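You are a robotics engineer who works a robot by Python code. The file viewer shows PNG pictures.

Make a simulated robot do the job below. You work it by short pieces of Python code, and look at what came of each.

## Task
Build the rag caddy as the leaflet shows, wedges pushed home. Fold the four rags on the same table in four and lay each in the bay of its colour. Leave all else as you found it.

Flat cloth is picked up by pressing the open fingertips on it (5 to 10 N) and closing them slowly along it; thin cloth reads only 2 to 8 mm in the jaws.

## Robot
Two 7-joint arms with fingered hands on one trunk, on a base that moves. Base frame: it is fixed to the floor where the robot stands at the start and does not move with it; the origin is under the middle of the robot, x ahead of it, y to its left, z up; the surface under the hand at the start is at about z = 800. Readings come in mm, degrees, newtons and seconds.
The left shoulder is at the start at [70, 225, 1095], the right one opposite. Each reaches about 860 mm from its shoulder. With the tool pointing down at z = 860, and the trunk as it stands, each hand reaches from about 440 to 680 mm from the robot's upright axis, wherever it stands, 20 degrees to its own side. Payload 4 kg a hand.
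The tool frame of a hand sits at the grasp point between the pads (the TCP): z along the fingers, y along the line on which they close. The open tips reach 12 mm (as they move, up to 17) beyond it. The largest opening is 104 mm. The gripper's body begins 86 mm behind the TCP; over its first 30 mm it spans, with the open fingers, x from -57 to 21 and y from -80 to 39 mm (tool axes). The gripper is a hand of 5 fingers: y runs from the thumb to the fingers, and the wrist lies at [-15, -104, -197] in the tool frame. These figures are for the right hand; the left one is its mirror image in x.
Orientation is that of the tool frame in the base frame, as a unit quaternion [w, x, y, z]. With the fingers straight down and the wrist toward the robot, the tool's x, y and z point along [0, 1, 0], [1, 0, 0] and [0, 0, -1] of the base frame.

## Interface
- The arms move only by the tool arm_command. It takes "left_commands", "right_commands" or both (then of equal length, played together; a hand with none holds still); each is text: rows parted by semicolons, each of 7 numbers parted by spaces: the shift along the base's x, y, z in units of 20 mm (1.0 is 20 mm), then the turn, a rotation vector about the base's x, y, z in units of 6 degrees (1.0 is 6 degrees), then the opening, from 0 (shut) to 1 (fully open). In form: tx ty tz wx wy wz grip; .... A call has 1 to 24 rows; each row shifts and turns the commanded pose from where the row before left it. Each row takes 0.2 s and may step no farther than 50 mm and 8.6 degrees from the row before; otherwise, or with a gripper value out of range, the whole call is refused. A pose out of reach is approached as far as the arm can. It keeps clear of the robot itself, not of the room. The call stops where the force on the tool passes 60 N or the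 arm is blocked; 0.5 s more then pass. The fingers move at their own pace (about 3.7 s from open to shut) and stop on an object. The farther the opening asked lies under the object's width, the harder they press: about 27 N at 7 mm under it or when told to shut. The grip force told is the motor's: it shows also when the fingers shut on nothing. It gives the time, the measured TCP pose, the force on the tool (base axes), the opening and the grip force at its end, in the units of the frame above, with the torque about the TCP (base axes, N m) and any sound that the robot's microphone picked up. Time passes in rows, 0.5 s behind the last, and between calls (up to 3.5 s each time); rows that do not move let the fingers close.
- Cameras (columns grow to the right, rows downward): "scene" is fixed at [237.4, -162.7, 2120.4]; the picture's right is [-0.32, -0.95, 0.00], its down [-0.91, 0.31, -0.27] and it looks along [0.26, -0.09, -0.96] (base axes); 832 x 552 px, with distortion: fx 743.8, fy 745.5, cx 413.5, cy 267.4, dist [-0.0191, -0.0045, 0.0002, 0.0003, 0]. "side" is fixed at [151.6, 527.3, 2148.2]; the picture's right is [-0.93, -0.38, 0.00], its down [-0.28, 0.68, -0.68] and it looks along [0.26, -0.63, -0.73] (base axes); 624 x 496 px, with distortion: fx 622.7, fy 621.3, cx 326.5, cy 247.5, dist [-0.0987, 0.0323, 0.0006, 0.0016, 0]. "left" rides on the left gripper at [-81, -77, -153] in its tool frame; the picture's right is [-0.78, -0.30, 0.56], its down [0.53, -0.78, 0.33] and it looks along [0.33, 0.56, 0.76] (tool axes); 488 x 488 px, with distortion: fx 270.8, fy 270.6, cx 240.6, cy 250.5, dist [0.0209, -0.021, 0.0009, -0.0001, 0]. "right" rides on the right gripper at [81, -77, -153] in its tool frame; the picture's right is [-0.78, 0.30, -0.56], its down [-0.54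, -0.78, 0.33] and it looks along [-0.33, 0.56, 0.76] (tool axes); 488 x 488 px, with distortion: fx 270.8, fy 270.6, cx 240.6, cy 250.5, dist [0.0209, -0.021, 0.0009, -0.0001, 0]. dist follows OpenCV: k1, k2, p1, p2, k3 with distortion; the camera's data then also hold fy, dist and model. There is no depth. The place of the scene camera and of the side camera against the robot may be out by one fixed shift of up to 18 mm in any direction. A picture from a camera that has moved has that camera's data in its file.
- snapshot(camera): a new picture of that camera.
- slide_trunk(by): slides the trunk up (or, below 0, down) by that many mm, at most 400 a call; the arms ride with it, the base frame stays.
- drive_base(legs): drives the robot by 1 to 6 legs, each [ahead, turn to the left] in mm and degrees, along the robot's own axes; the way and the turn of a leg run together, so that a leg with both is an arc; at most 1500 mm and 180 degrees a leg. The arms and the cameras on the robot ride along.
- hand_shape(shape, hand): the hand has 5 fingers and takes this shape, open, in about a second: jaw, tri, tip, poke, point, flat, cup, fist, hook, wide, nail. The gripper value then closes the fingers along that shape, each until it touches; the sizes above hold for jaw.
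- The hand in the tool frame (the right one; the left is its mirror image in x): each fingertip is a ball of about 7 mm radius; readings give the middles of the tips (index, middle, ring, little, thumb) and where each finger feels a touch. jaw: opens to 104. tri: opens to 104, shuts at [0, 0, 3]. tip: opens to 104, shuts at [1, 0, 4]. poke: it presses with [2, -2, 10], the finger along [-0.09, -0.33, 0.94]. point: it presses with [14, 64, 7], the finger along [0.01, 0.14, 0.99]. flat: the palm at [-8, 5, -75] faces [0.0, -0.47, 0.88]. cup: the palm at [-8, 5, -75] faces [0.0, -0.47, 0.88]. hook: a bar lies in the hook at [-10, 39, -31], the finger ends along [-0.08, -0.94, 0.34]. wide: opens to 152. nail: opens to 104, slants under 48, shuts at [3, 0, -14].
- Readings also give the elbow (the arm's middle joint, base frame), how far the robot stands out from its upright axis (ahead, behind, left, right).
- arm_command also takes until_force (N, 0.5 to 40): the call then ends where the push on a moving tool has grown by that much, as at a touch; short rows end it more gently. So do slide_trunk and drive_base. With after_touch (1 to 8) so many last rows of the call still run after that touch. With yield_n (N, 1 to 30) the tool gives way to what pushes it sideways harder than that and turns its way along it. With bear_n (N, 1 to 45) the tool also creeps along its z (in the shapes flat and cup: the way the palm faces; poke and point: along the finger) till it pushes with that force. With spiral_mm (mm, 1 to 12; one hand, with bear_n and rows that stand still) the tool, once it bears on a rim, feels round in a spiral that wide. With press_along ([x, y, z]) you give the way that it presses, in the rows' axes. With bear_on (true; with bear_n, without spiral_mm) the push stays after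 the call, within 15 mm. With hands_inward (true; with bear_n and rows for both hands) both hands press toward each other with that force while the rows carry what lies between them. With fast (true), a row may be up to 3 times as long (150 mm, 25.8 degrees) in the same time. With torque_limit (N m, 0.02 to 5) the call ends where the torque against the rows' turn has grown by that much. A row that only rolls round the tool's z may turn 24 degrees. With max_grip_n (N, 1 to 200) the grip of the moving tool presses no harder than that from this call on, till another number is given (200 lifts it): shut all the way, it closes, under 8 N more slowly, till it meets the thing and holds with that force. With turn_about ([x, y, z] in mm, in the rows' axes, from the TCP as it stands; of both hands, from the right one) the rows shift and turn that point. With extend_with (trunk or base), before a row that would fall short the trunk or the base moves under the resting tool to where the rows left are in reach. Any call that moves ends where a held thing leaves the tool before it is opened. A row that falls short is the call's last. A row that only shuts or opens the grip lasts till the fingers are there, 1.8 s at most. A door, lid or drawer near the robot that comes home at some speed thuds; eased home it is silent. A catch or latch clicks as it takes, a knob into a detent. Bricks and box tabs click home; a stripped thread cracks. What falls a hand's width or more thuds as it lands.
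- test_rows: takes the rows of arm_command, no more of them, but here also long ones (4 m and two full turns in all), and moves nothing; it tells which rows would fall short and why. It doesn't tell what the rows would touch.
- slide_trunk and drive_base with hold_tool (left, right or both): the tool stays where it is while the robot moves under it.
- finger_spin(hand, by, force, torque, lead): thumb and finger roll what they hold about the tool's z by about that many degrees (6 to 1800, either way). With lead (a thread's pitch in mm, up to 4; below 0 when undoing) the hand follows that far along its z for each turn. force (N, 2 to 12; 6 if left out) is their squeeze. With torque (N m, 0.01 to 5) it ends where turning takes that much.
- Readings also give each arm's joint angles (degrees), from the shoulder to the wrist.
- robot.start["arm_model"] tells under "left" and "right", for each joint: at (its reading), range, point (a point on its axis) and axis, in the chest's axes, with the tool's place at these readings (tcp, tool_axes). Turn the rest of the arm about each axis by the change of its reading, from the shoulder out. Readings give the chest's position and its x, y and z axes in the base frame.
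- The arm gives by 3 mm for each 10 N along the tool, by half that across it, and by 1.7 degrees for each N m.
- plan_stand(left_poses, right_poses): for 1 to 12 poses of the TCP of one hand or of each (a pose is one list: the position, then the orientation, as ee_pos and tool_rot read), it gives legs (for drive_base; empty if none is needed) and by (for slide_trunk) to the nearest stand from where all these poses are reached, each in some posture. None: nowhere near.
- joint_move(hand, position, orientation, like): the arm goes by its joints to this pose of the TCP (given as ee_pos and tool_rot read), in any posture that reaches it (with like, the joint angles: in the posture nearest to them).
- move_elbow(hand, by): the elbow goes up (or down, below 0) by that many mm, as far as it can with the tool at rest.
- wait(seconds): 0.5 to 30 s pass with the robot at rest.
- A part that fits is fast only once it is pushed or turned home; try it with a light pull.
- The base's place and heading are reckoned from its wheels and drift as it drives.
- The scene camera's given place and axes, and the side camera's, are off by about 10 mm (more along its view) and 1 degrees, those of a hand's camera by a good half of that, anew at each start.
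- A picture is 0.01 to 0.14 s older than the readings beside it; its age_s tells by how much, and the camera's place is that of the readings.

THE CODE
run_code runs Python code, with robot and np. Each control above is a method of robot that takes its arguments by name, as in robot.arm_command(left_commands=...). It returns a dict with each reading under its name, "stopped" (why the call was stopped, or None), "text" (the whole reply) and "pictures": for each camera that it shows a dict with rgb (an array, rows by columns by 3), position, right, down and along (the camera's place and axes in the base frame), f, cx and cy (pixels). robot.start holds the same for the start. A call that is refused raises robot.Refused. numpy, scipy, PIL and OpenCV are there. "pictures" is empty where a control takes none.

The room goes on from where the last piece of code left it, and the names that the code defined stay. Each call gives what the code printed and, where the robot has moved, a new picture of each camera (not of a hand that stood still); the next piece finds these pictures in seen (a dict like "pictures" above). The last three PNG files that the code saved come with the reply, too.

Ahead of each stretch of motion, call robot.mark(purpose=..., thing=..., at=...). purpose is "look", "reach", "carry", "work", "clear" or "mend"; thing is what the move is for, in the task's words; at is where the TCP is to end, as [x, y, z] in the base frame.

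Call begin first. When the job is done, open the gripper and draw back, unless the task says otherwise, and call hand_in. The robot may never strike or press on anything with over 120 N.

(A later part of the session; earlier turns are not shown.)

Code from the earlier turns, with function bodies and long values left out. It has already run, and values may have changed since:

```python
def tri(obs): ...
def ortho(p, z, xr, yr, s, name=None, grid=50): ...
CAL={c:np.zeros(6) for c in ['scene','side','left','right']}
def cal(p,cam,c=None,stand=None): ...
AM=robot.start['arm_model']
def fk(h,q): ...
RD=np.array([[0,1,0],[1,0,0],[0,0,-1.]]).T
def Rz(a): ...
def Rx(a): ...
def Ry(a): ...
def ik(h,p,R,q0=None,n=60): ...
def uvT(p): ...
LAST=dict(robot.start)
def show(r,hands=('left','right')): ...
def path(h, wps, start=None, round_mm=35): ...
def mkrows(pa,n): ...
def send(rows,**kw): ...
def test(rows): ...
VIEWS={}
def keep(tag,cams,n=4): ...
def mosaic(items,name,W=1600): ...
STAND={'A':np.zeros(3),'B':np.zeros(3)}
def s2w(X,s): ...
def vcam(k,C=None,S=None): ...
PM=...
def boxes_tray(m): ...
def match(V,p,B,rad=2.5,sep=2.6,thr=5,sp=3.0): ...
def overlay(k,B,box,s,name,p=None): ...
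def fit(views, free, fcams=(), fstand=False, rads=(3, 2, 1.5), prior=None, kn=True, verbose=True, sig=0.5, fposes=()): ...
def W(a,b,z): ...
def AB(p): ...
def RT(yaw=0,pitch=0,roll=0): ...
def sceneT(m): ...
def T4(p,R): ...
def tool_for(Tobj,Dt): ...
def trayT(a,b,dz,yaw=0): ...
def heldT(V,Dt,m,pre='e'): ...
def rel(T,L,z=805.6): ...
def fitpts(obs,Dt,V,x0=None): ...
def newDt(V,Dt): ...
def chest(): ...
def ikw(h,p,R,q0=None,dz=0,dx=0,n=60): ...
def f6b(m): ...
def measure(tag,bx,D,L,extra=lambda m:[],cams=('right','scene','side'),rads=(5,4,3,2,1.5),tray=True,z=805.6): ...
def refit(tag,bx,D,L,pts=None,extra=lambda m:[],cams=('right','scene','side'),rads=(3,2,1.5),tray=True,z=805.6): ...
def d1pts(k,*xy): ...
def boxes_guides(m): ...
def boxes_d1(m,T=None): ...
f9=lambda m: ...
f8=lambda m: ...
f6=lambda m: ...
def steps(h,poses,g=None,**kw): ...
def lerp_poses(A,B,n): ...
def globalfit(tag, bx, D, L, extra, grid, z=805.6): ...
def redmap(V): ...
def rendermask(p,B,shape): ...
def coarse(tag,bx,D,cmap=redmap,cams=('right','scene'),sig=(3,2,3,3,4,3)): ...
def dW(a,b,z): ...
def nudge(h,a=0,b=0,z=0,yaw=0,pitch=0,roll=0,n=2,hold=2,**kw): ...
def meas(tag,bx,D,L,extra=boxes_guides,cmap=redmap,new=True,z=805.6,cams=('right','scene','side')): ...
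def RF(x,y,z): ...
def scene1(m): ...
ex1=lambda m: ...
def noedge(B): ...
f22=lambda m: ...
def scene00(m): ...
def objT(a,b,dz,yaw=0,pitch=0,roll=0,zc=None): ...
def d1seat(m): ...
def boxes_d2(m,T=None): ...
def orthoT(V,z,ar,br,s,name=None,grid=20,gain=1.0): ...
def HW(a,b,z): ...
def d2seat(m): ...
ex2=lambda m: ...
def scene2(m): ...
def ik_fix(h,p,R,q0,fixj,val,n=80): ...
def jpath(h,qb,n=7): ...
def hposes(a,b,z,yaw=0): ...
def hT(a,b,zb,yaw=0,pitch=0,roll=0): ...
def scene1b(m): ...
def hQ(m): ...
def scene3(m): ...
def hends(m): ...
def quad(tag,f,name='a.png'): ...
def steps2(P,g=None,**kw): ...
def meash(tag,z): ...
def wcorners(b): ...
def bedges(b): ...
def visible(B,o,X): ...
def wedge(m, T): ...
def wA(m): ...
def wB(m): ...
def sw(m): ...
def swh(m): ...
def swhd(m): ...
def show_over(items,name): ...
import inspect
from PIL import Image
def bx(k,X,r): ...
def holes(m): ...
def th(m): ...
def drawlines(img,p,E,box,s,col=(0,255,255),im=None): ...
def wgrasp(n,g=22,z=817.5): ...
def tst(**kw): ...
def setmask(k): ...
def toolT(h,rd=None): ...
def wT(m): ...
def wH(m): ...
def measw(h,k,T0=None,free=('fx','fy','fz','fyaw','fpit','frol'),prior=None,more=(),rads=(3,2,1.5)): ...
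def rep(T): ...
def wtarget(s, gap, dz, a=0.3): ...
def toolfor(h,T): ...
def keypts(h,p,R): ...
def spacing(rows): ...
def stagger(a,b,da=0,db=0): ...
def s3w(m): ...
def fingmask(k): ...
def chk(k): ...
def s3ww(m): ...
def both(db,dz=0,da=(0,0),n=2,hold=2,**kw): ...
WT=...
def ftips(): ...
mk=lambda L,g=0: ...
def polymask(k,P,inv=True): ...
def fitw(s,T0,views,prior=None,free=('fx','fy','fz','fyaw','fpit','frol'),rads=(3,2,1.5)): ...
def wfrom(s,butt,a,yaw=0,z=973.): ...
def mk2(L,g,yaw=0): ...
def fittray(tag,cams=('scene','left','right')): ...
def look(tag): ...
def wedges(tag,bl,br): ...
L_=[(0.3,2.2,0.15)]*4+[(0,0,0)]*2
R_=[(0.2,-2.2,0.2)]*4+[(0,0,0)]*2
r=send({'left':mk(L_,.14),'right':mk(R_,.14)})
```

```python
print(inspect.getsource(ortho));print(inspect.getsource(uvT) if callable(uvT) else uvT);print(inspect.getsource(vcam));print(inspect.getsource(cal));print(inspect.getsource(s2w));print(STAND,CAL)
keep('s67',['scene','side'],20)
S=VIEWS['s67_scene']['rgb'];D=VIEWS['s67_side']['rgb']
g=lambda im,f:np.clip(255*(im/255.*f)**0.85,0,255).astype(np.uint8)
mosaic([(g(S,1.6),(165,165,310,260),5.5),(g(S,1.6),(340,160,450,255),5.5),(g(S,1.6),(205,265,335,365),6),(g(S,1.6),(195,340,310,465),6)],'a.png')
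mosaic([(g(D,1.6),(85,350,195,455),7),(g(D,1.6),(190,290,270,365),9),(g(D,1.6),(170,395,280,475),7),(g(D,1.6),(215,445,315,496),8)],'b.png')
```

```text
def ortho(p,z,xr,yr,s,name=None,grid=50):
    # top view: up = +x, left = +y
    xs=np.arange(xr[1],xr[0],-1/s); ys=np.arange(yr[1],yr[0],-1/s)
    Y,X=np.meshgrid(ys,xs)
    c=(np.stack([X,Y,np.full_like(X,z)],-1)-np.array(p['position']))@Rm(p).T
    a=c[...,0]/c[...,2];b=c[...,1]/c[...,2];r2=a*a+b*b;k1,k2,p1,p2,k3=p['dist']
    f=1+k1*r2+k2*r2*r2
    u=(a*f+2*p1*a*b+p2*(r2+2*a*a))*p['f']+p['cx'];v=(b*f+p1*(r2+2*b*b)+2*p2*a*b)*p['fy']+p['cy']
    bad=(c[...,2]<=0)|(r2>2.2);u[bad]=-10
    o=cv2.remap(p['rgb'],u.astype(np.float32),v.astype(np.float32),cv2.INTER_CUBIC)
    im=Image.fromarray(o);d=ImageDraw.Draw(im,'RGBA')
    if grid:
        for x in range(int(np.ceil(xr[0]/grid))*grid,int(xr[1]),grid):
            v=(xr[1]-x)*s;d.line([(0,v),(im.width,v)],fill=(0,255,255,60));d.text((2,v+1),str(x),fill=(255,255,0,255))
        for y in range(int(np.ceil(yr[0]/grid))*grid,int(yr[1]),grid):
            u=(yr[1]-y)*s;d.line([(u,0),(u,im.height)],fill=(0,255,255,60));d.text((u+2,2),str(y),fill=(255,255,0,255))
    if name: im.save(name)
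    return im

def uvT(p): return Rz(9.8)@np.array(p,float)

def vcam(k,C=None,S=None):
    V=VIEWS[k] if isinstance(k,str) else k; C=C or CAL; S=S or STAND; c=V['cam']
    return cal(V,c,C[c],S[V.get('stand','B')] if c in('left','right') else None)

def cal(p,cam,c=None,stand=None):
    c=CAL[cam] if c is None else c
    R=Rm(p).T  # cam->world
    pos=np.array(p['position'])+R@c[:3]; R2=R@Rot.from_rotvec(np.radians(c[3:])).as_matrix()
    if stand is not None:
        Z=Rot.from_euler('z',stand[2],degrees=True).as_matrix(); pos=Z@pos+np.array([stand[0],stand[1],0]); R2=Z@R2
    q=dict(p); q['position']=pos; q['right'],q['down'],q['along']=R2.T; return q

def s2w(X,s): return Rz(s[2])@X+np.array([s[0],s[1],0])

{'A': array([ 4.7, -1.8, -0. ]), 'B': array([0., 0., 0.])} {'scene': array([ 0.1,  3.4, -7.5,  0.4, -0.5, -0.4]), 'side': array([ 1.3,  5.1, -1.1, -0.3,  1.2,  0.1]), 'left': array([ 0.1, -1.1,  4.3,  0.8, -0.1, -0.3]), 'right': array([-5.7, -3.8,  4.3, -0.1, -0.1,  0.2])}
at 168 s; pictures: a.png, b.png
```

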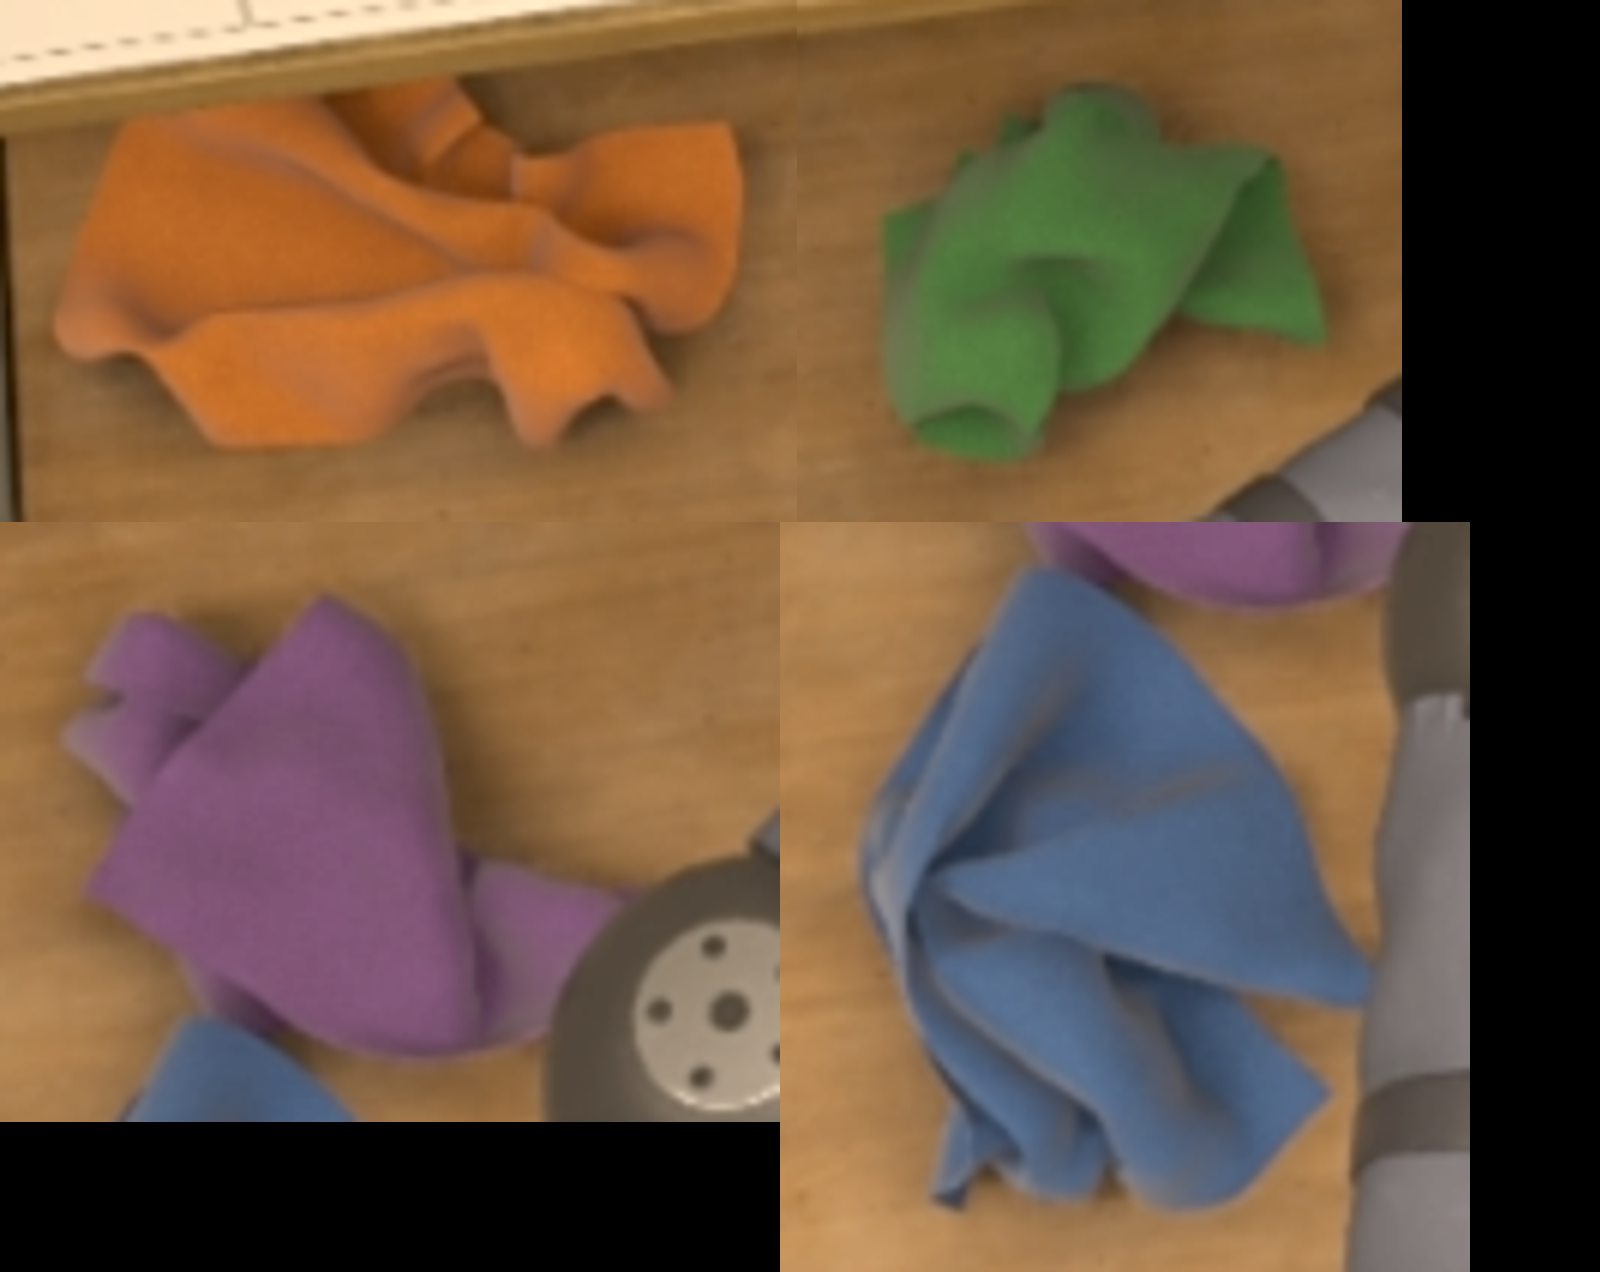

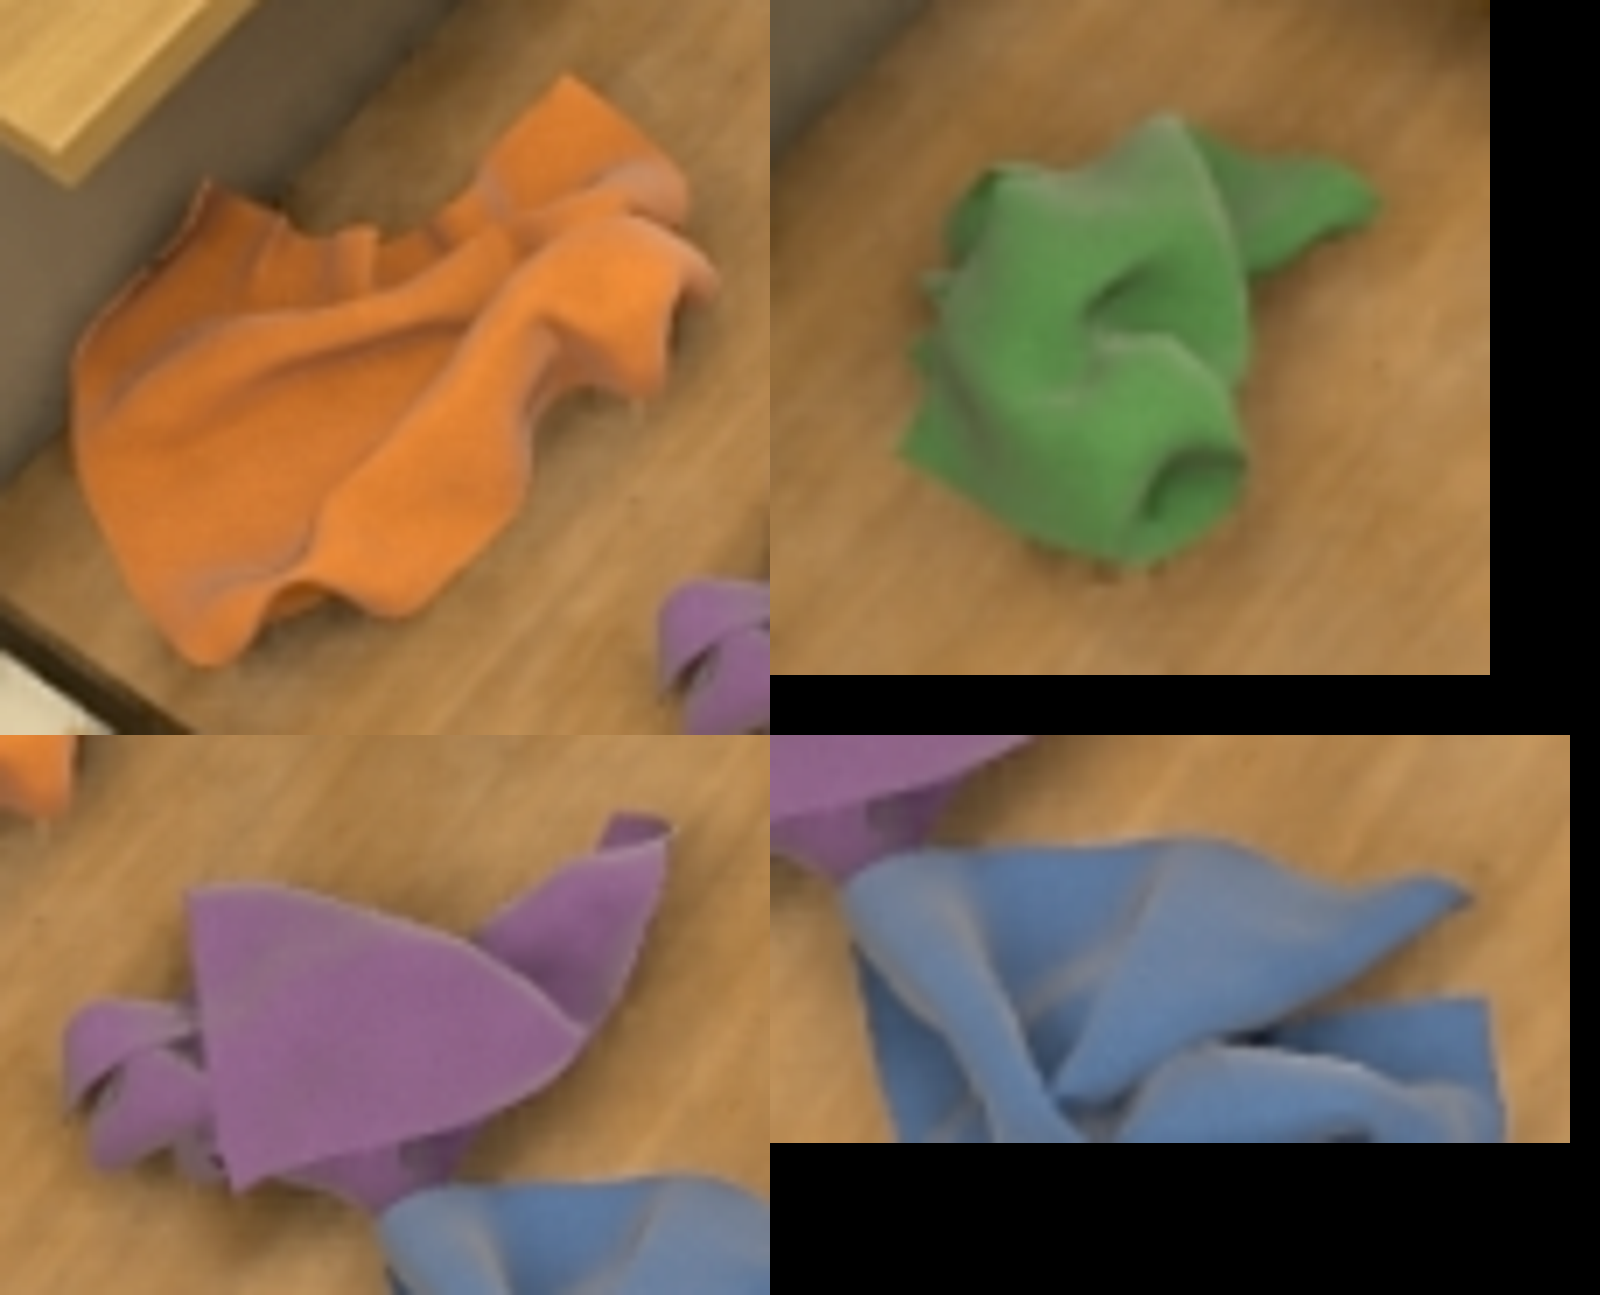

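```python
TY=-9.8
def UV(p): return np.round(Rz(-TY)@np.array(p,float),1)
def XY(u,v,z): return Rz(TY)@np.array([u,v,z],float)
def RU(yaw=0,pitch=0,roll=0): return Rz(TY+yaw)@Ry(pitch)@Rx(roll)@RD
def orthoU(V,z,ur,vr,s,name=None,grid=50,gain=1.5):
    p=vcam(V);Z=Rz(-TY);q=dict(p);q['position']=Z@p['position']
    for k in('right','down','along'): q[k]=Z@p[k]
    q['rgb']=np.clip(255*(p['rgb']/255.*gain)**0.85,0,255).astype(np.uint8)
    return ortho(q,z,ur,vr,s,name,grid)
def c2p(c,box,s): return np.array([c[0]/s+box[0]-.5,c[1]/s+box[1]-.5])
sc=vcam('s67_scene');sd=vcam('s67_side')
pts={'O br':(((728,124),(165,165),5.5),((568,75),(85,350),7)),
 'O fr':(((668,400),(165,165),5.5),((715,290),(85,350),7)),
 'O fl':(((68,350),(165,165),5.5),((205,662),(85,350),7)),
 'G r':(((1325-797,340),(340,160),5.5),((1380-770,207),(190,290),9)),
 'G l':(((884-797,215),(340,160),5.5),((900-770,455),(190,290),9)),
 'P top':(((86,892-522),(205,265),6),((237,1192-735),(170,395),7)),
 'P fold':(((325,595-522),(205,265),6),((190,890-735),(170,395),7)),
 'B r':(((1333-780,1093-522),(195,340),6),((1487-770,997-735),(215,445),8))}
for n,(a,b) in pts.items():
    o=tri([(sc,c2p(*a)),(sd,c2p(*b))]);print(n,o if not isinstance(o,tuple) else (UV(o[0]),o[1:]))
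orthoU('s47_scene',805,(280,900),(-400,330),1.9,'a.png');
orthoU('s67_side',805,(280,900),(-400,330),1.9,'b.png');
```

```text
O br (array([820.3,  31.8, 813.8]), ([0.2, 0.2],))
O fr (array([729.8,  64.4, 794.6]), ([0.7, 0.7],))
O fl (array([776.1, 266.2, 804.7]), ([1.3, 1.3],))
G r (array([ 718.3, -219.3,  801.2]), ([0.4, 0.4],))
G l (array([786.6, -75. , 797.5]), ([1.0, 1.0],))
P top (array([568.2, 192.9, 834.6]), ([0.2, 0.2],))
P fold (array([650.5, 116.2, 827.1]), ([0.6, 0.6],))
B r (array([367. ,  97.1, 800.4]), ([0.1, 0.1],))
at 168 s; pictures: a.png, b.png
```

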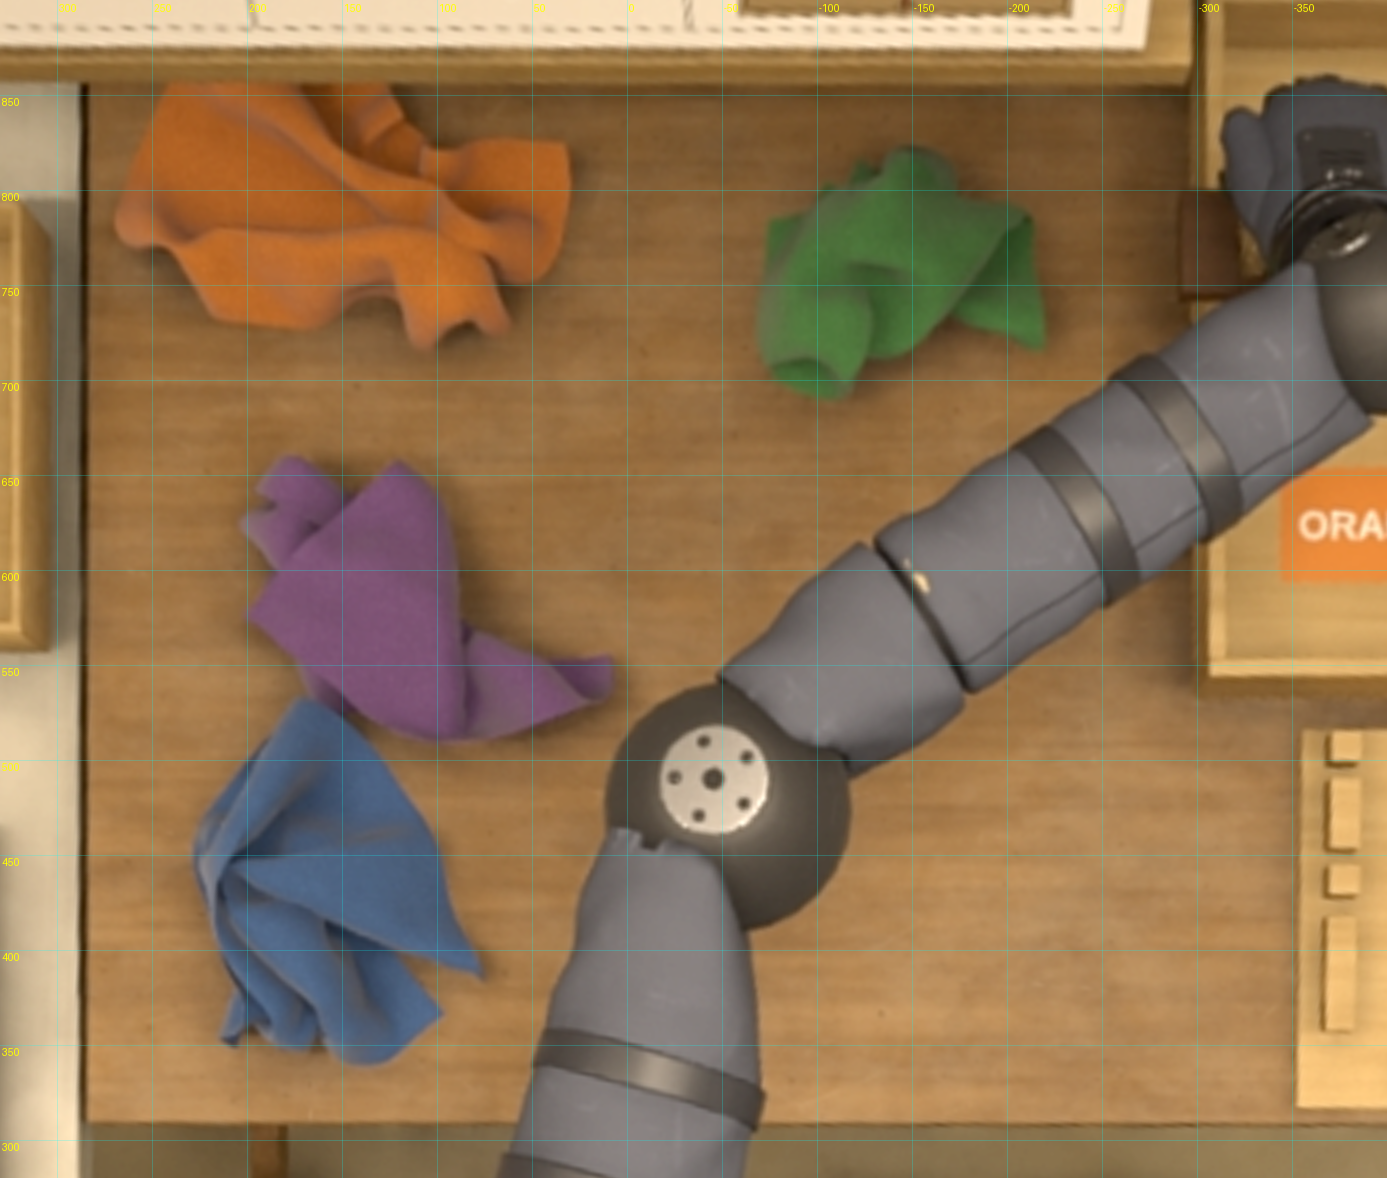

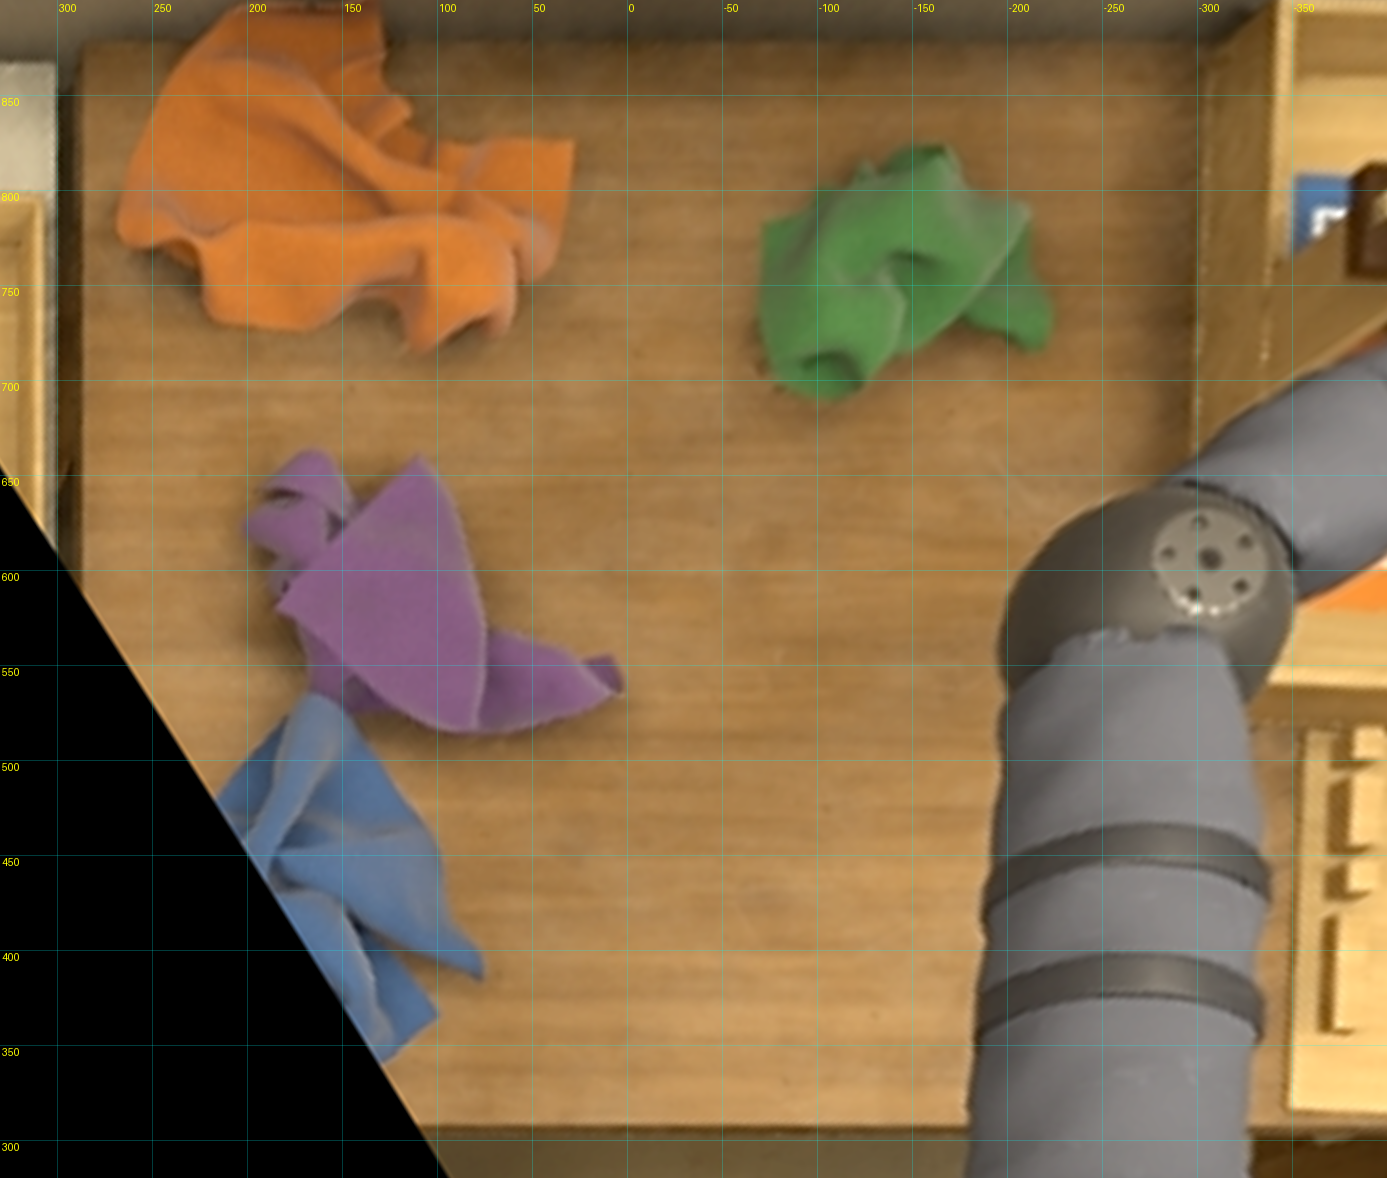

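```python
print(np.array(AM['right']['range']).T, np.array(AM['left']['range']).T)
c,C=chest();print(UV(c))
for h in('left','right'):
    t,Rt,P_,A_=fk(h,np.zeros(7));print(h,np.round(P_),np.round(t));print(' shoulder',UV(c+C@P_[1]))
QN={'left':[60,10,-50,80,30,-60,30],'right':[40,40,-20,80,30,-70,10]}
def reach(h,p,R,cz):
    q,e,a,mg,el=ikw(h,p,R,QN[h],dz=cz-chest()[0][2]);return q,e,a,mg,el
for cz in(1100,1180,1240):
    print('chest',cz)
    for n,h,p,R in [('orange','left',XY(735,150,812),RU(10)),('orangeBR','left',XY(810,45,812),RU(0)),('orangeBRp','left',XY(810,45,812),RU(0,-15)),('green','right',XY(730,-205,812),RU(15)),('greenL','left',XY(775,-85,812),RU(-10)),('tail','right',XY(545,20,812),RU(30)),('tail0','right',XY(545,20,812),RU(0)),('blue','left',XY(365,115,812),RU(0)),('blueR','right',XY(365,115,812),RU(40)),
       ('foldL','left',XY(400,30,950),RU()),('foldR','right',XY(400,-210,950),RU()),('hiL','left',XY(560,30,1090),RU()),('hiR','right',XY(560,-210,1090),RU()),('mid90','right',XY(470,-90,812),RU(90)),('mid90L','left',XY(470,-90,812),RU(-90)),
       ('bayG','right',W(130,-94,825),RT()),('bayB','right',W(130,94,825),RT()),('bayBL','left',W(130,94,825),RT()),('bayGhi','right',W(50,-94,1130),RT())]:
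        q,e,a,mg,el=reach(h,p,R,cz);print('  ',n,np.round(q),round(e),round(a),round(mg),UV(el))
```

```text
[[ -66.  -23. -147.    2. -164. -115. -172.]
 [ 170.  147.  147.  144.  164.  115.  172.]] [[ -66.  -23. -147.    2. -164. -115. -172.]
 [ 170.  147.  147.  144.  164.  115.  172.]]
[  16.3 -210.7 1243. ]
left [[  70.  155.    0.]
 [  70.  225.   -0.]
 [  70.  225.  -99.]
 [  90.  225. -330.]
 [  70.  225. -429.]
 [  70.  225. -640.]
 [  70.  225. -695.]] [  35.  210. -860.]
 shoulder [  96.3   11.2 1243. ]
right [[  70. -155.    0.]
 [  70. -225.    0.]
 [  70. -225.  -99.]
 [  90. -225. -330.]
 [  70. -225. -429.]
 [  70. -225. -640.]
 [  70. -225. -695.]] [  35. -210. -860.]
 shoulder [  75.8 -438.4 1243. ]
chest 1100
   orange [ 56.  41. -42.  66.  41. -66.  26.] 0 0 49 [327.7 206.8 967.6]
   orangeBR [ 69.  21. -46.  38.  42. -58.  12.] 0 0 36 [397.9 101.5 998.9]
   orangeBRp [ 57.  28. -44.  59.  31. -48.  25.] 0 0 51 [360.  143.7 950.8]
   green [ 67.  -1. -59.  50.  36. -64.  27.] 0 0 22 [ 384.8 -431.5  982.7]
   greenL [ 65.  17. -52.  54.  41. -63.  21.] 0 0 40 [395.8  81.  978.4]
   tail [ 72. -16. -85.  66.  42. -68.  53.] 0 0 7 [ 378.6 -344.4 1006.4]
   tail0 [ 75. -23. -89.  57.  38. -82.  82.] 19 2 0 [ 367.8 -304.3 1022.1]
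   blue [  9. 109. -46. 144.  21. -43.  90.] 25 3 0 [ 109.9  326.9 1197.4]
   blueR [ 65. -23. -90.  77.  33. -79.  63.] 70 6 0 [ 350.9 -303.5  975.8]
   foldL [ 64.  79. -49. 144.  66. -89.  69.] 32 6 0 [ 185.3  328.9 1078.8]
   foldR [ 117.   14. -102.  129.   73.  -84.  115.] 0 0 15 [ 363.3 -511.7 1245.8]
   hiL [113.  59. -84. 109.  80. -88.  52.] 0 0 27 [ 279.9  275.6 1175.5]
   hiR [119.  15. -93.  92.  83. -84.  75.] 0 0 31 [ 355.7 -517.6 1257. ]
   mid90 [ 61.   7. -69.  89.  72. -69. -21.] 0 0 30 [ 365.5 -473.8  944.6]
   mid90L [ 51.  51. -57. 110.  91. -69. -39.] 0 0 34 [285.9 249.8 971.6]
   bayG [ 75.  17. -36.  19.  42. -54.  -7.] 23 1 17 [ 384.1 -537.1 1032.7]
   bayB [ 81.  -3. -39.   4.  34. -48.   8.] 6 0 2 [ 404.2 -421.3 1065.8]
   bayBL [ 75. -16. -65.  19.  25. -59.  49.] 146 9 7 [ 395.3 -111.2 1029.4]
   bayGhi [ 99.  25. -43.  36.  48. -88.   1.] 0 0 27 [ 367.9 -580.6 1161.3]
chest 1180
   orange [ 50.  37. -42.  59.  38. -56.  25.] 0 0 57 [ 322.1  190.3 1017.9]
   orangeBR [ 66.  15. -46.  24.  44. -46.   7.] 0 0 22 [ 399.9   70.7 1063.1]
   orangeBRp [ 54.  25. -45.  49.  29. -37.  25.] 0 0 47 [ 356.   124.1 1009.3]
   green [ 62.  -4. -60.  41.  34. -53.  26.] 0 0 19 [ 372.5 -413.6 1036.3]
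   greenL [ 60.  14. -52.  45.  39. -53.  18.] 0 0 37 [ 386.9   62.7 1030.9]
   tail [ 62. -17. -85.  59.  32. -61.  51.] 0 0 6 [ 354.  -335.4 1034.1]
   tail0 [ 62. -23. -88.  50.  25. -76.  80.] 41 3 0 [ 344.5 -303.2 1042.7]
   blue [ -7.  95. -43. 138.   5. -46.  92.] 0 0 6 [ 128.1  339.9 1196. ]
   blueR [ 48. -23. -89.  70.  18. -74.  55.] 62 5 0 [ 302.3 -301.3  982. ]
   foldL [ 31.  78. -37. 144.  45. -83.  70.] 41 6 0 [ 166.4  328.3 1117.7]
   foldR [ 101.   13. -105.  130.   56.  -90.  118.] 0 0 14 [ 394.7 -505.9 1235.4]
   hiL [ 93.  62. -73. 115.  69. -86.  54.] 0 0 29 [ 281.4  284.9 1194.3]
   hiR [108.  16. -93.  98.  71. -83.  81.] 0 0 32 [ 378.1 -525.7 1281.3]
   mid90 [ 51.   6. -68.  83.  66. -65. -29.] 0 0 29 [ 335.1 -464.6  976.6]
   mid90L [ 43.  49. -60. 104.  86. -62. -46.] 0 0 40 [ 272.4  240.6 1019.8]
   bayG [ 68.  17. -45.  19.  49. -45.  -5.] 42 2 17 [ 373.8 -534.6 1074. ]
   bayB [ 69.   2. -50.  19.  35. -46.  17.] 25 1 17 [ 389.  -448.9 1074.8]
   bayBL [ 69. -16. -70.  19.  22. -53.  54.] 153 9 7 [ 385.1 -109.2 1073. ]
   bayGhi [ 86.  31. -42.  51.  50. -85.   7.] 0 0 30 [ 358.4 -610.  1176.3]
chest 1240
   orange [ 48.  33. -43.  50.  37. -48.  24.] 0 0 48 [ 324.3  170.9 1061.5]
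   orangeBR [ 68.   7. -74.   2.  80. -32.  -6.] 21 1 0 [ 404.2   20.7 1119.8]
   orangeBRp [ 53.  20. -48.  35.  31. -26.  22.] 0 0 33 [ 362.1   96.  1062.5]
   green [ 61.  -9. -61.  26.  35. -42.  22.] 0 0 14 [ 365.2 -381.3 1090.8]
   greenL [ 59.   9. -53.  32.  40. -43.  14.] 0 0 30 [ 385.5   35.1 1081.5]
   tail [ 55. -19. -85.  50.  27. -54.  49.] 0 0 4 [ 332.3 -321.4 1067.3]
   tail0 [ 55. -23. -87.  40.  18. -69.  79.] 77 6 0 [ 324.5 -302.3 1069.9]
   blue [-11.  84. -42. 130.  -1. -46.  88.] 0 0 14 [ 116.7  337.4 1190.3]
   blueR [ 39. -23. -89.  62.  10. -66.  52.] 65 5 0 [ 269.5 -299.8 1010.7]
   foldL [ 17.  74. -38. 144.  30. -78.  70.] 20 3 0 [ 155.2  322.6 1145.9]
   foldR [   5.  -13.  -44.  127.  -31. -107.   23.] 0 0 8 [ 120.6 -351.7  924. ]
   hiL [ 76.  62. -64. 118.  60. -84.  55.] 0 0 26 [ 277.1  286.  1206. ]
   hiR [ 98.  17. -91. 101.  61. -85.  83.] 0 0 30 [ 390.8 -528.8 1283.7]
   mid90 [ 45.   4. -68.  76.  63. -61. -36.] 0 0 27 [ 314.6 -454.2 1011.9]
   mid90L [ 39.  46. -62.  98.  84. -57. -53.] 0 0 46 [ 266.1  229.2 1058.3]
   bayG [ 63.  17. -56.  19.  57. -38.  -2.] 71 3 17 [ 362.4 -532.1 1104.4]
   bayB [ 64.   2. -59.  19.  38. -40.  23.] 46 2 17 [ 377.9 -449.3 1106.1]
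   bayBL [ 64. -15. -74.  19.  20. -49.  58.] 160 8 8 [ 375.3 -107.6 1108. ]
   bayGhi [ 77.  32. -38.  56.  47. -81.   8.] 0 0 34 [ 350.4 -616.2 1192.2]
at 168 s; pictures: none, as the robot has not moved
```

```python
def reachS(h,p,R,cz,turn=0,fwd=0,q0=None):
    c,C=chest();C=Rz(turn)@C;c=np.array([c[0],c[1],cz])+C[:,0]*fwd
    q,e,a,mg,el=ik(h,C.T@(np.array(p)-c),C.T@R,QN[h] if q0 is None else q0,60);return q,e,a,mg,C@el+c
KP=[('orange','left',XY(740,150,812),RU(10,-15)),('green','right',XY(730,-205,812),RU(15)),('greenL','left',XY(775,-85,812),RU(-10,-20)),('tail','right',XY(545,20,812),RU(30)),('tail0','right',XY(545,20,812),RU(0)),('blue','left',XY(365,115,812),RU(0)),('blueR','right',XY(365,115,812),RU(45)),
       ('foldL','left',XY(480,30,940),RU()),('foldR','right',XY(480,-200,940),RU()),('hiL','left',XY(610,30,1080),RU()),('hiR','right',XY(610,-200,1080),RU()),('endL','left',XY(610,30,815),RU()),('endR','right',XY(610,-200,815),RU()),('mid90','right',XY(555,-90,812),RU(90)),
       ('bayG','right',W(135,-94,825),RT()),('bayB','right',W(135,94,825),RT()),('bayGhi','right',W(50,-94,1130),RT()),('bayBhi','right',W(50,94,1130),RT()),('bayO','right',W(-150,94,960),RT()),('bayP','right',W(-150,-94,960),RT())]
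for turn,cz in((20,1130),(28,1130),(24,1190)):
    print('turn',turn,'chest',cz)
    for n,h,p,R in KP:
        q,e,a,mg,el=reachS(h,p,R,cz,turn);print('  ',n,np.round(q),round(e),round(a),round(mg),UV(el))
print(LAST['stands out'])
```

```text
turn 20 chest 1130
   orange [ 61.  12. -52.  47.  28. -42.  26.] 0 0 35 [278.3 163.  983.9]
   green [ 47.  23. -36.  78.  24. -75.  30.] 0 0 40 [ 410.6 -448.9  931.4]
   greenL [ 68.  -8. -71.  32.  39. -28.  25.] 0 0 15 [ 323.3   53.9 1012.3]
   tail [ 53.   7. -64.  87.  22. -82.  52.] 0 0 30 [ 413.4 -343.9  939.3]
   tail0 [ 57.  -1. -68.  80.  15. -98.  80.] 0 0 17 [ 409.9 -299.2  954.6]
   blue [ 27.  61. -46. 133.  36. -69.  45.] 0 0 11 [ 17.6 321.9 984.1]
   blueR [ 59.  -7. -84.  91.  26. -84.  65.] 0 0 16 [ 399.4 -261.2  966.6]
   foldL [ 78.  41. -74. 119.  54. -81.  58.] 0 0 25 [ 200.2  294.9 1079.6]
   foldR [ 106.   39. -105.  133.   61.  -91.  112.] 0 0 11 [ 455.8 -508.2 1200.9]
   hiL [ 97.  24. -75.  81.  70. -81.  40.] 0 0 34 [ 274.6  225.8 1174.9]
   hiR [116.  39. -98. 103.  75. -88.  80.] 0 0 27 [ 438.4 -516.7 1246.2]
   endL [ 56.  20. -59.  84.  35. -70.  35.] 0 0 43 [240.8 199.6 962.1]
   endR [ 40.  28. -45. 105.  16. -95.  61.] 0 0 20 [ 385.  -482.7  910.9]
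   mid90 [ 50.  26. -52.  89.  70. -71. -28.] 0 0 44 [ 419.  -458.4  945.4]
   bayG [ 52.  45. -15.  44.  41. -60.  -3.] 0 0 42 [ 407.7 -563.9  997.8]
   bayB [ 52.  32. -23.  57.  26. -68.  20.] 0 0 47 [ 425.6 -492.   969.7]
   bayGhi [ 94.  66. -55.  67.  65. -90.  13.] 0 0 25 [ 377.6 -643.2 1150.7]
   bayBhi [102.  53. -73.  77.  66. -90.  39.] 0 0 25 [ 422.9 -583.9 1181.1]
   bayO [ 55.  77. -46. 134.  56. -90.  70.] 0 0 10 [ 320.3 -685.3 1092.4]
   bayP [-30.  63.  54. 124.  62. -88.  27.] 0 0 20 [ 184.9 -708.5 1005.1]
turn 28 chest 1130
   orange [ 70.  -4. -61.  23.  41. -32.  17.] 0 0 19 [ 282.   117.8 1026.2]
   green [ 40.  34. -30.  87.  27. -77.  33.] 0 0 38 [ 425.1 -462.5  927.7]
   greenL [ 72. -22. -96.  11.  80. -17.   5.] 52 3 1 [ 299.    18.2 1033.2]
   tail [ 47.  15. -56.  96.  18. -87.  51.] 0 0 28 [ 425.9 -340.   918.3]
   tail0 [  41.   -0.  -46.   89.   -6. -104.   65.] 0 0 11 [ 373.6 -273.5  889.1]
   blue [ 37.  50. -54. 127.  37. -72.  40.] 0 0 17 [  8.8 305.  959.7]
   blueR [ 55.   0. -78.  98.  21. -90.  65.] 0 0 23 [ 413.9 -251.4  942.7]
   foldL [ 79.  30. -76. 112.  54. -80.  54.] 0 0 32 [ 182.6  280.9 1076.9]
   foldR [ 108.   49. -107.  139.   61.  -95.  115.] 0 0 5 [ 477.4 -502.9 1193.9]
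   hiL [ 97.  11. -73.  71.  69. -79.  35.] 0 0 34 [ 257.7  201.2 1174.1]
   hiR [ 120.   51. -100.  110.   75.  -91.   82.] 0 0 24 [ 457.5 -519.3 1237.4]
   endL [ 61.  10. -64.  74.  37. -67.  32.] 0 0 33 [228.8 181.2 975.9]
   endR [ 36.  41. -43. 113.  20. -95.  67.] 0 0 20 [ 411.4 -499.   928.7]
   mid90 [ 44.  37. -45.  97.  70. -71. -24.] 0 0 44 [ 434.9 -466.   941.8]
   bayG [ 37.  57.  -7.  52.  48. -61.   0.] 0 0 50 [ 406.4 -578.1  994.5]
   bayB [ 42.  43. -17.  66.  30. -70.  23.] 0 0 45 [ 431.8 -508.8  962.3]
   bayGhi [ 88.  79. -47.  72.  65. -92.  12.] 0 0 23 [ 384.6 -639.9 1140.4]
   bayBhi [103.  66. -72.  84.  66. -93.  39.] 0 0 22 [ 433.2 -587.2 1170.7]
   bayO [-23.  80.  34. 139.  57. -91.  67.] 0 0 5 [ 314.3 -680.3 1082.8]
   bayP [-37.  52.  70. 125.  62. -93.  20.] 0 0 19 [ 193.2 -674.4  973.3]
turn 24 chest 1190
   orange [ 65.  -1. -57.  21.  37. -26.  18.] 0 0 19 [ 289.5  111.8 1058. ]
   green [ 38.  25. -30.  77.  21. -69.  29.] 0 0 46 [ 398.  -444.1  962.5]
   greenL [  67.  -20. -102.    9.   82.  -11.    8.] 30 2 3 [ 305.3    2.6 1067. ]
   tail [ 42.   8. -56.  86.  12. -78.  47.] 0 0 31 [ 385.9 -340.8  951.5]
   tail0 [ 43.  -0. -57.  79.  -0. -94.  74.] 0 0 21 [ 373.2 -293.4  955.4]
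   blue [ 25.  53. -51. 124.  29. -64.  40.] 0 0 20 [  -0.9  297.6 1003.5]
   blueR [ 45.  -4. -77.  90.  12. -82.  59.] 0 0 19 [ 365.9 -269.5  960.6]
   foldL [ 64.  34. -70. 114.  43. -80.  52.] 0 0 30 [ 178.7  276.7 1073.6]
   foldR [  88.   45. -100.  135.   47.  -97.  112.] 0 0 9 [ 474.1 -506.6 1179.1]
   hiL [ 88.  18. -71.  81.  61. -79.  39.] 0 0 36 [ 266.1  219.6 1184.1]
   hiR [107.  47. -95. 111.  66. -89.  85.] 0 0 26 [ 460.7 -521.8 1258.1]
   endL [ 52.  13. -61.  73.  31. -62.  31.] 0 0 36 [223.7 174.9 999.4]
   endR [ 25.  25. -33. 104.   5. -89.  54.] 0 0 26 [ 344.2 -464.8  922.3]
   mid90 [ 40.  28. -46.  88.  66. -67. -32.] 0 0 48 [ 405.1 -455.2  972.9]
   bayG [ 43.  48. -12.  41.  45. -53.  -5.] 0 0 39 [ 408.1 -557.2 1038.7]
   bayB [ 44.  34. -18.  56.  25. -61.  20.] 0 0 54 [ 420.6 -488.1 1004.7]
   bayGhi [ 69.  75. -36.  76.  64. -86.  15.] 0 0 29 [ 366.5 -654.6 1171.2]
   bayBhi [ 87.  62. -61.  86.  61. -89.  41.] 0 0 26 [ 425.7 -595.5 1191.5]
   bayO [ 12.  82. -16. 136.  47. -81.  73.] 0 0 8 [ 309.2 -687.6 1144.2]
   bayP [-31.  49.  54. 124.  53. -85.  20.] 0 0 20 [ 168.6 -670.9 1008.5]
[720.0, 270.0, 310.0, 500.0]
at 168 s; pictures: none, as the robot has not moved
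```

```python
c0=chest()[0].copy();c0[2]=0
def pre(p,R,t=17): return c0+Rz(-t)@(np.array(p)-c0),Rz(-t)@R
pl,Rl=pre(XY(520,200,1050),RU(10));pr,Rr=pre(XY(510,-90,1050),RU(30))
print(UV(pl),UV(pr))
rows0={'left':mk([(0,-7,0),(0,-10,0),(0,-10,1)],.14),'right':mk([(0,7,0),(0,10,0),(0,10,1)],.14)}
# the commanded poses after these rows
cl=(W(-14,143.5,989.5),RT(-.6,0,-4));cr=(W(-16.5,-141,989.5),RT(-.9))
pa={'left':path('left',[(cl[0]+dW(-5,-2,40),cl[1],.14),(W(-90,260,1050),RU(-5),.45),(pl,Rl,.45)],start=cl),
    'right':path('right',[(cr[0]+dW(-5,2,40),cr[1],.14),(W(-110,0,1050),RU(5),.45),(pr,Rr,.45)],start=cr)}
n=14;rows={h:rows0[h]+mkrows(pa[h],n) for h in pa}
print(max(np.linalg.norm(r[:3])*20 for h in rows for r in rows[h]),spacing(rows));print(test(rows))
```

```text
[ 618.1   34.8 1050. ] [ 523.7 -239.6 1050. ]
36.08647885361597 [146, 126, 106, 104, 101, 101, 101, 101, 105, 111, 116, 122, 128, 135, 142, 148, 151]
every row is in reach
left fingertips at the last pose, as now bent (base frame): [[628.0, -84.0, 1046.0], [636.0, -69.0, 1045.0], [618.0, -46.0, 1106.0], [621.0, -34.0, 1112.0], [603.0, -67.0, 1047.0]]
right fingertips at the last pose, as now bent (base frame): [[486.0, -315.0, 1046.0], [488.0, -332.0, 1045.0], [466.0, -349.0, 1105.0], [466.0, -360.0, 1112.0], [457.0, -325.0, 1047.0]]
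at 168 s; pictures: scene, side
```

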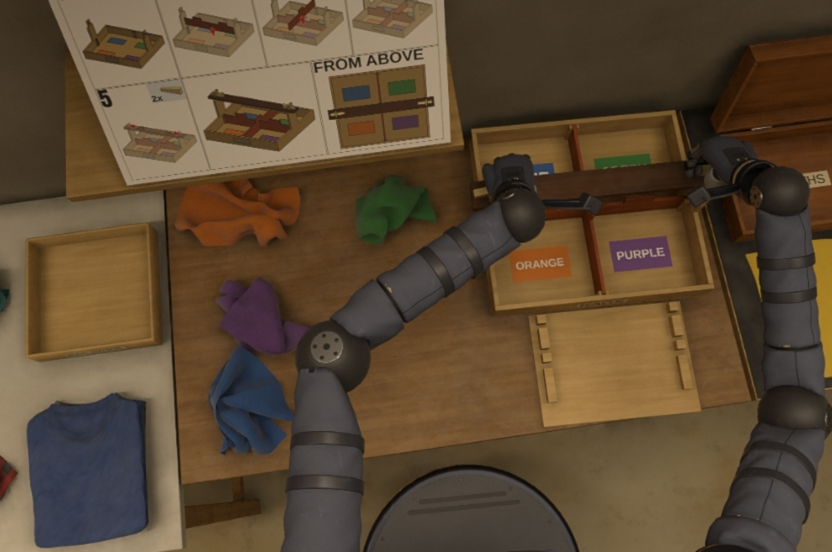

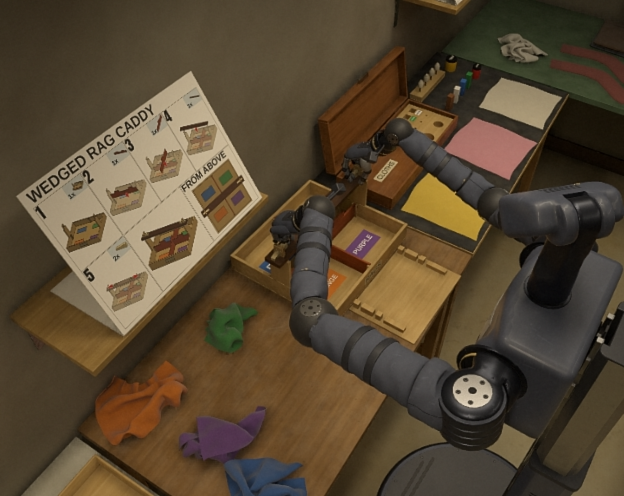

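```python
robot.mark(purpose='clear',thing='wedges',at=list(np.round(pl)))
r=send(rows);show(r)
keep('s68',['scene','side','left','right'],10)
fit([('s68_scene',scene3),('s68_side',scene3)],['tx','ty','tyaw'],rads=(3,2,1.5))
def s3w2(m): return scene3(m)+wedge(m,wfrom(1,161,1.5,3))+wedge(m,wfrom(-1,161,0,0))
g=lambda k,f:np.clip(VIEWS[k]['rgb']*float(f),0,255).astype(np.uint8)
mosaic([(g('s68_scene',1.7),bx('s68_scene',W(0,s*190,985),28),14) for s in(1,-1)]+[(g('s68_side',1.7),bx('s68_side',W(0,s*190,985),28),14) for s in(1,-1)],'a.png')
show_over([('s68_scene',s3w2,bx('s68_scene',W(0,s*190,985),28),14) for s in(1,-1)],'b.png')
```

```text
t 172.2 stopped: None
  left [617.9, -71.1, 1049.8] ypr [-16.8   0.1   0.2] F [-3.0, 1.6, 0.1] M [-0.16, -0.4, -0.18] w 45.7 gf 0.1 q [ 87.  59. -85. 104.  64. -65.  45.] el [337.0, 222.0, 1233.0]
  right [472.3, -324.4, 1050.0] ypr [ 3.   0.  -0.5] F [-1.8, -2.6, -1.1] M [0.33, -0.25, 0.12] w 46.8 gf 0.0 q [  54.   13.  -48.  114.   29. -107.   45.] el [250.0, -558.9, 1058.0]
  > left joints allow a turn about the tool's z of: [170.0, -160.0]
  > right joints allow a turn about the tool's z of: [120.0, -210.0]
tx=590.68(0.05) ty=-603.18(0.06) tyaw=-12.39(0.02)
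[('s68_scene', 871, 0.2), ('s68_side', 183, 0.2)]
at 172 s; pictures: scene, right, left, side, a.png, b.png
```

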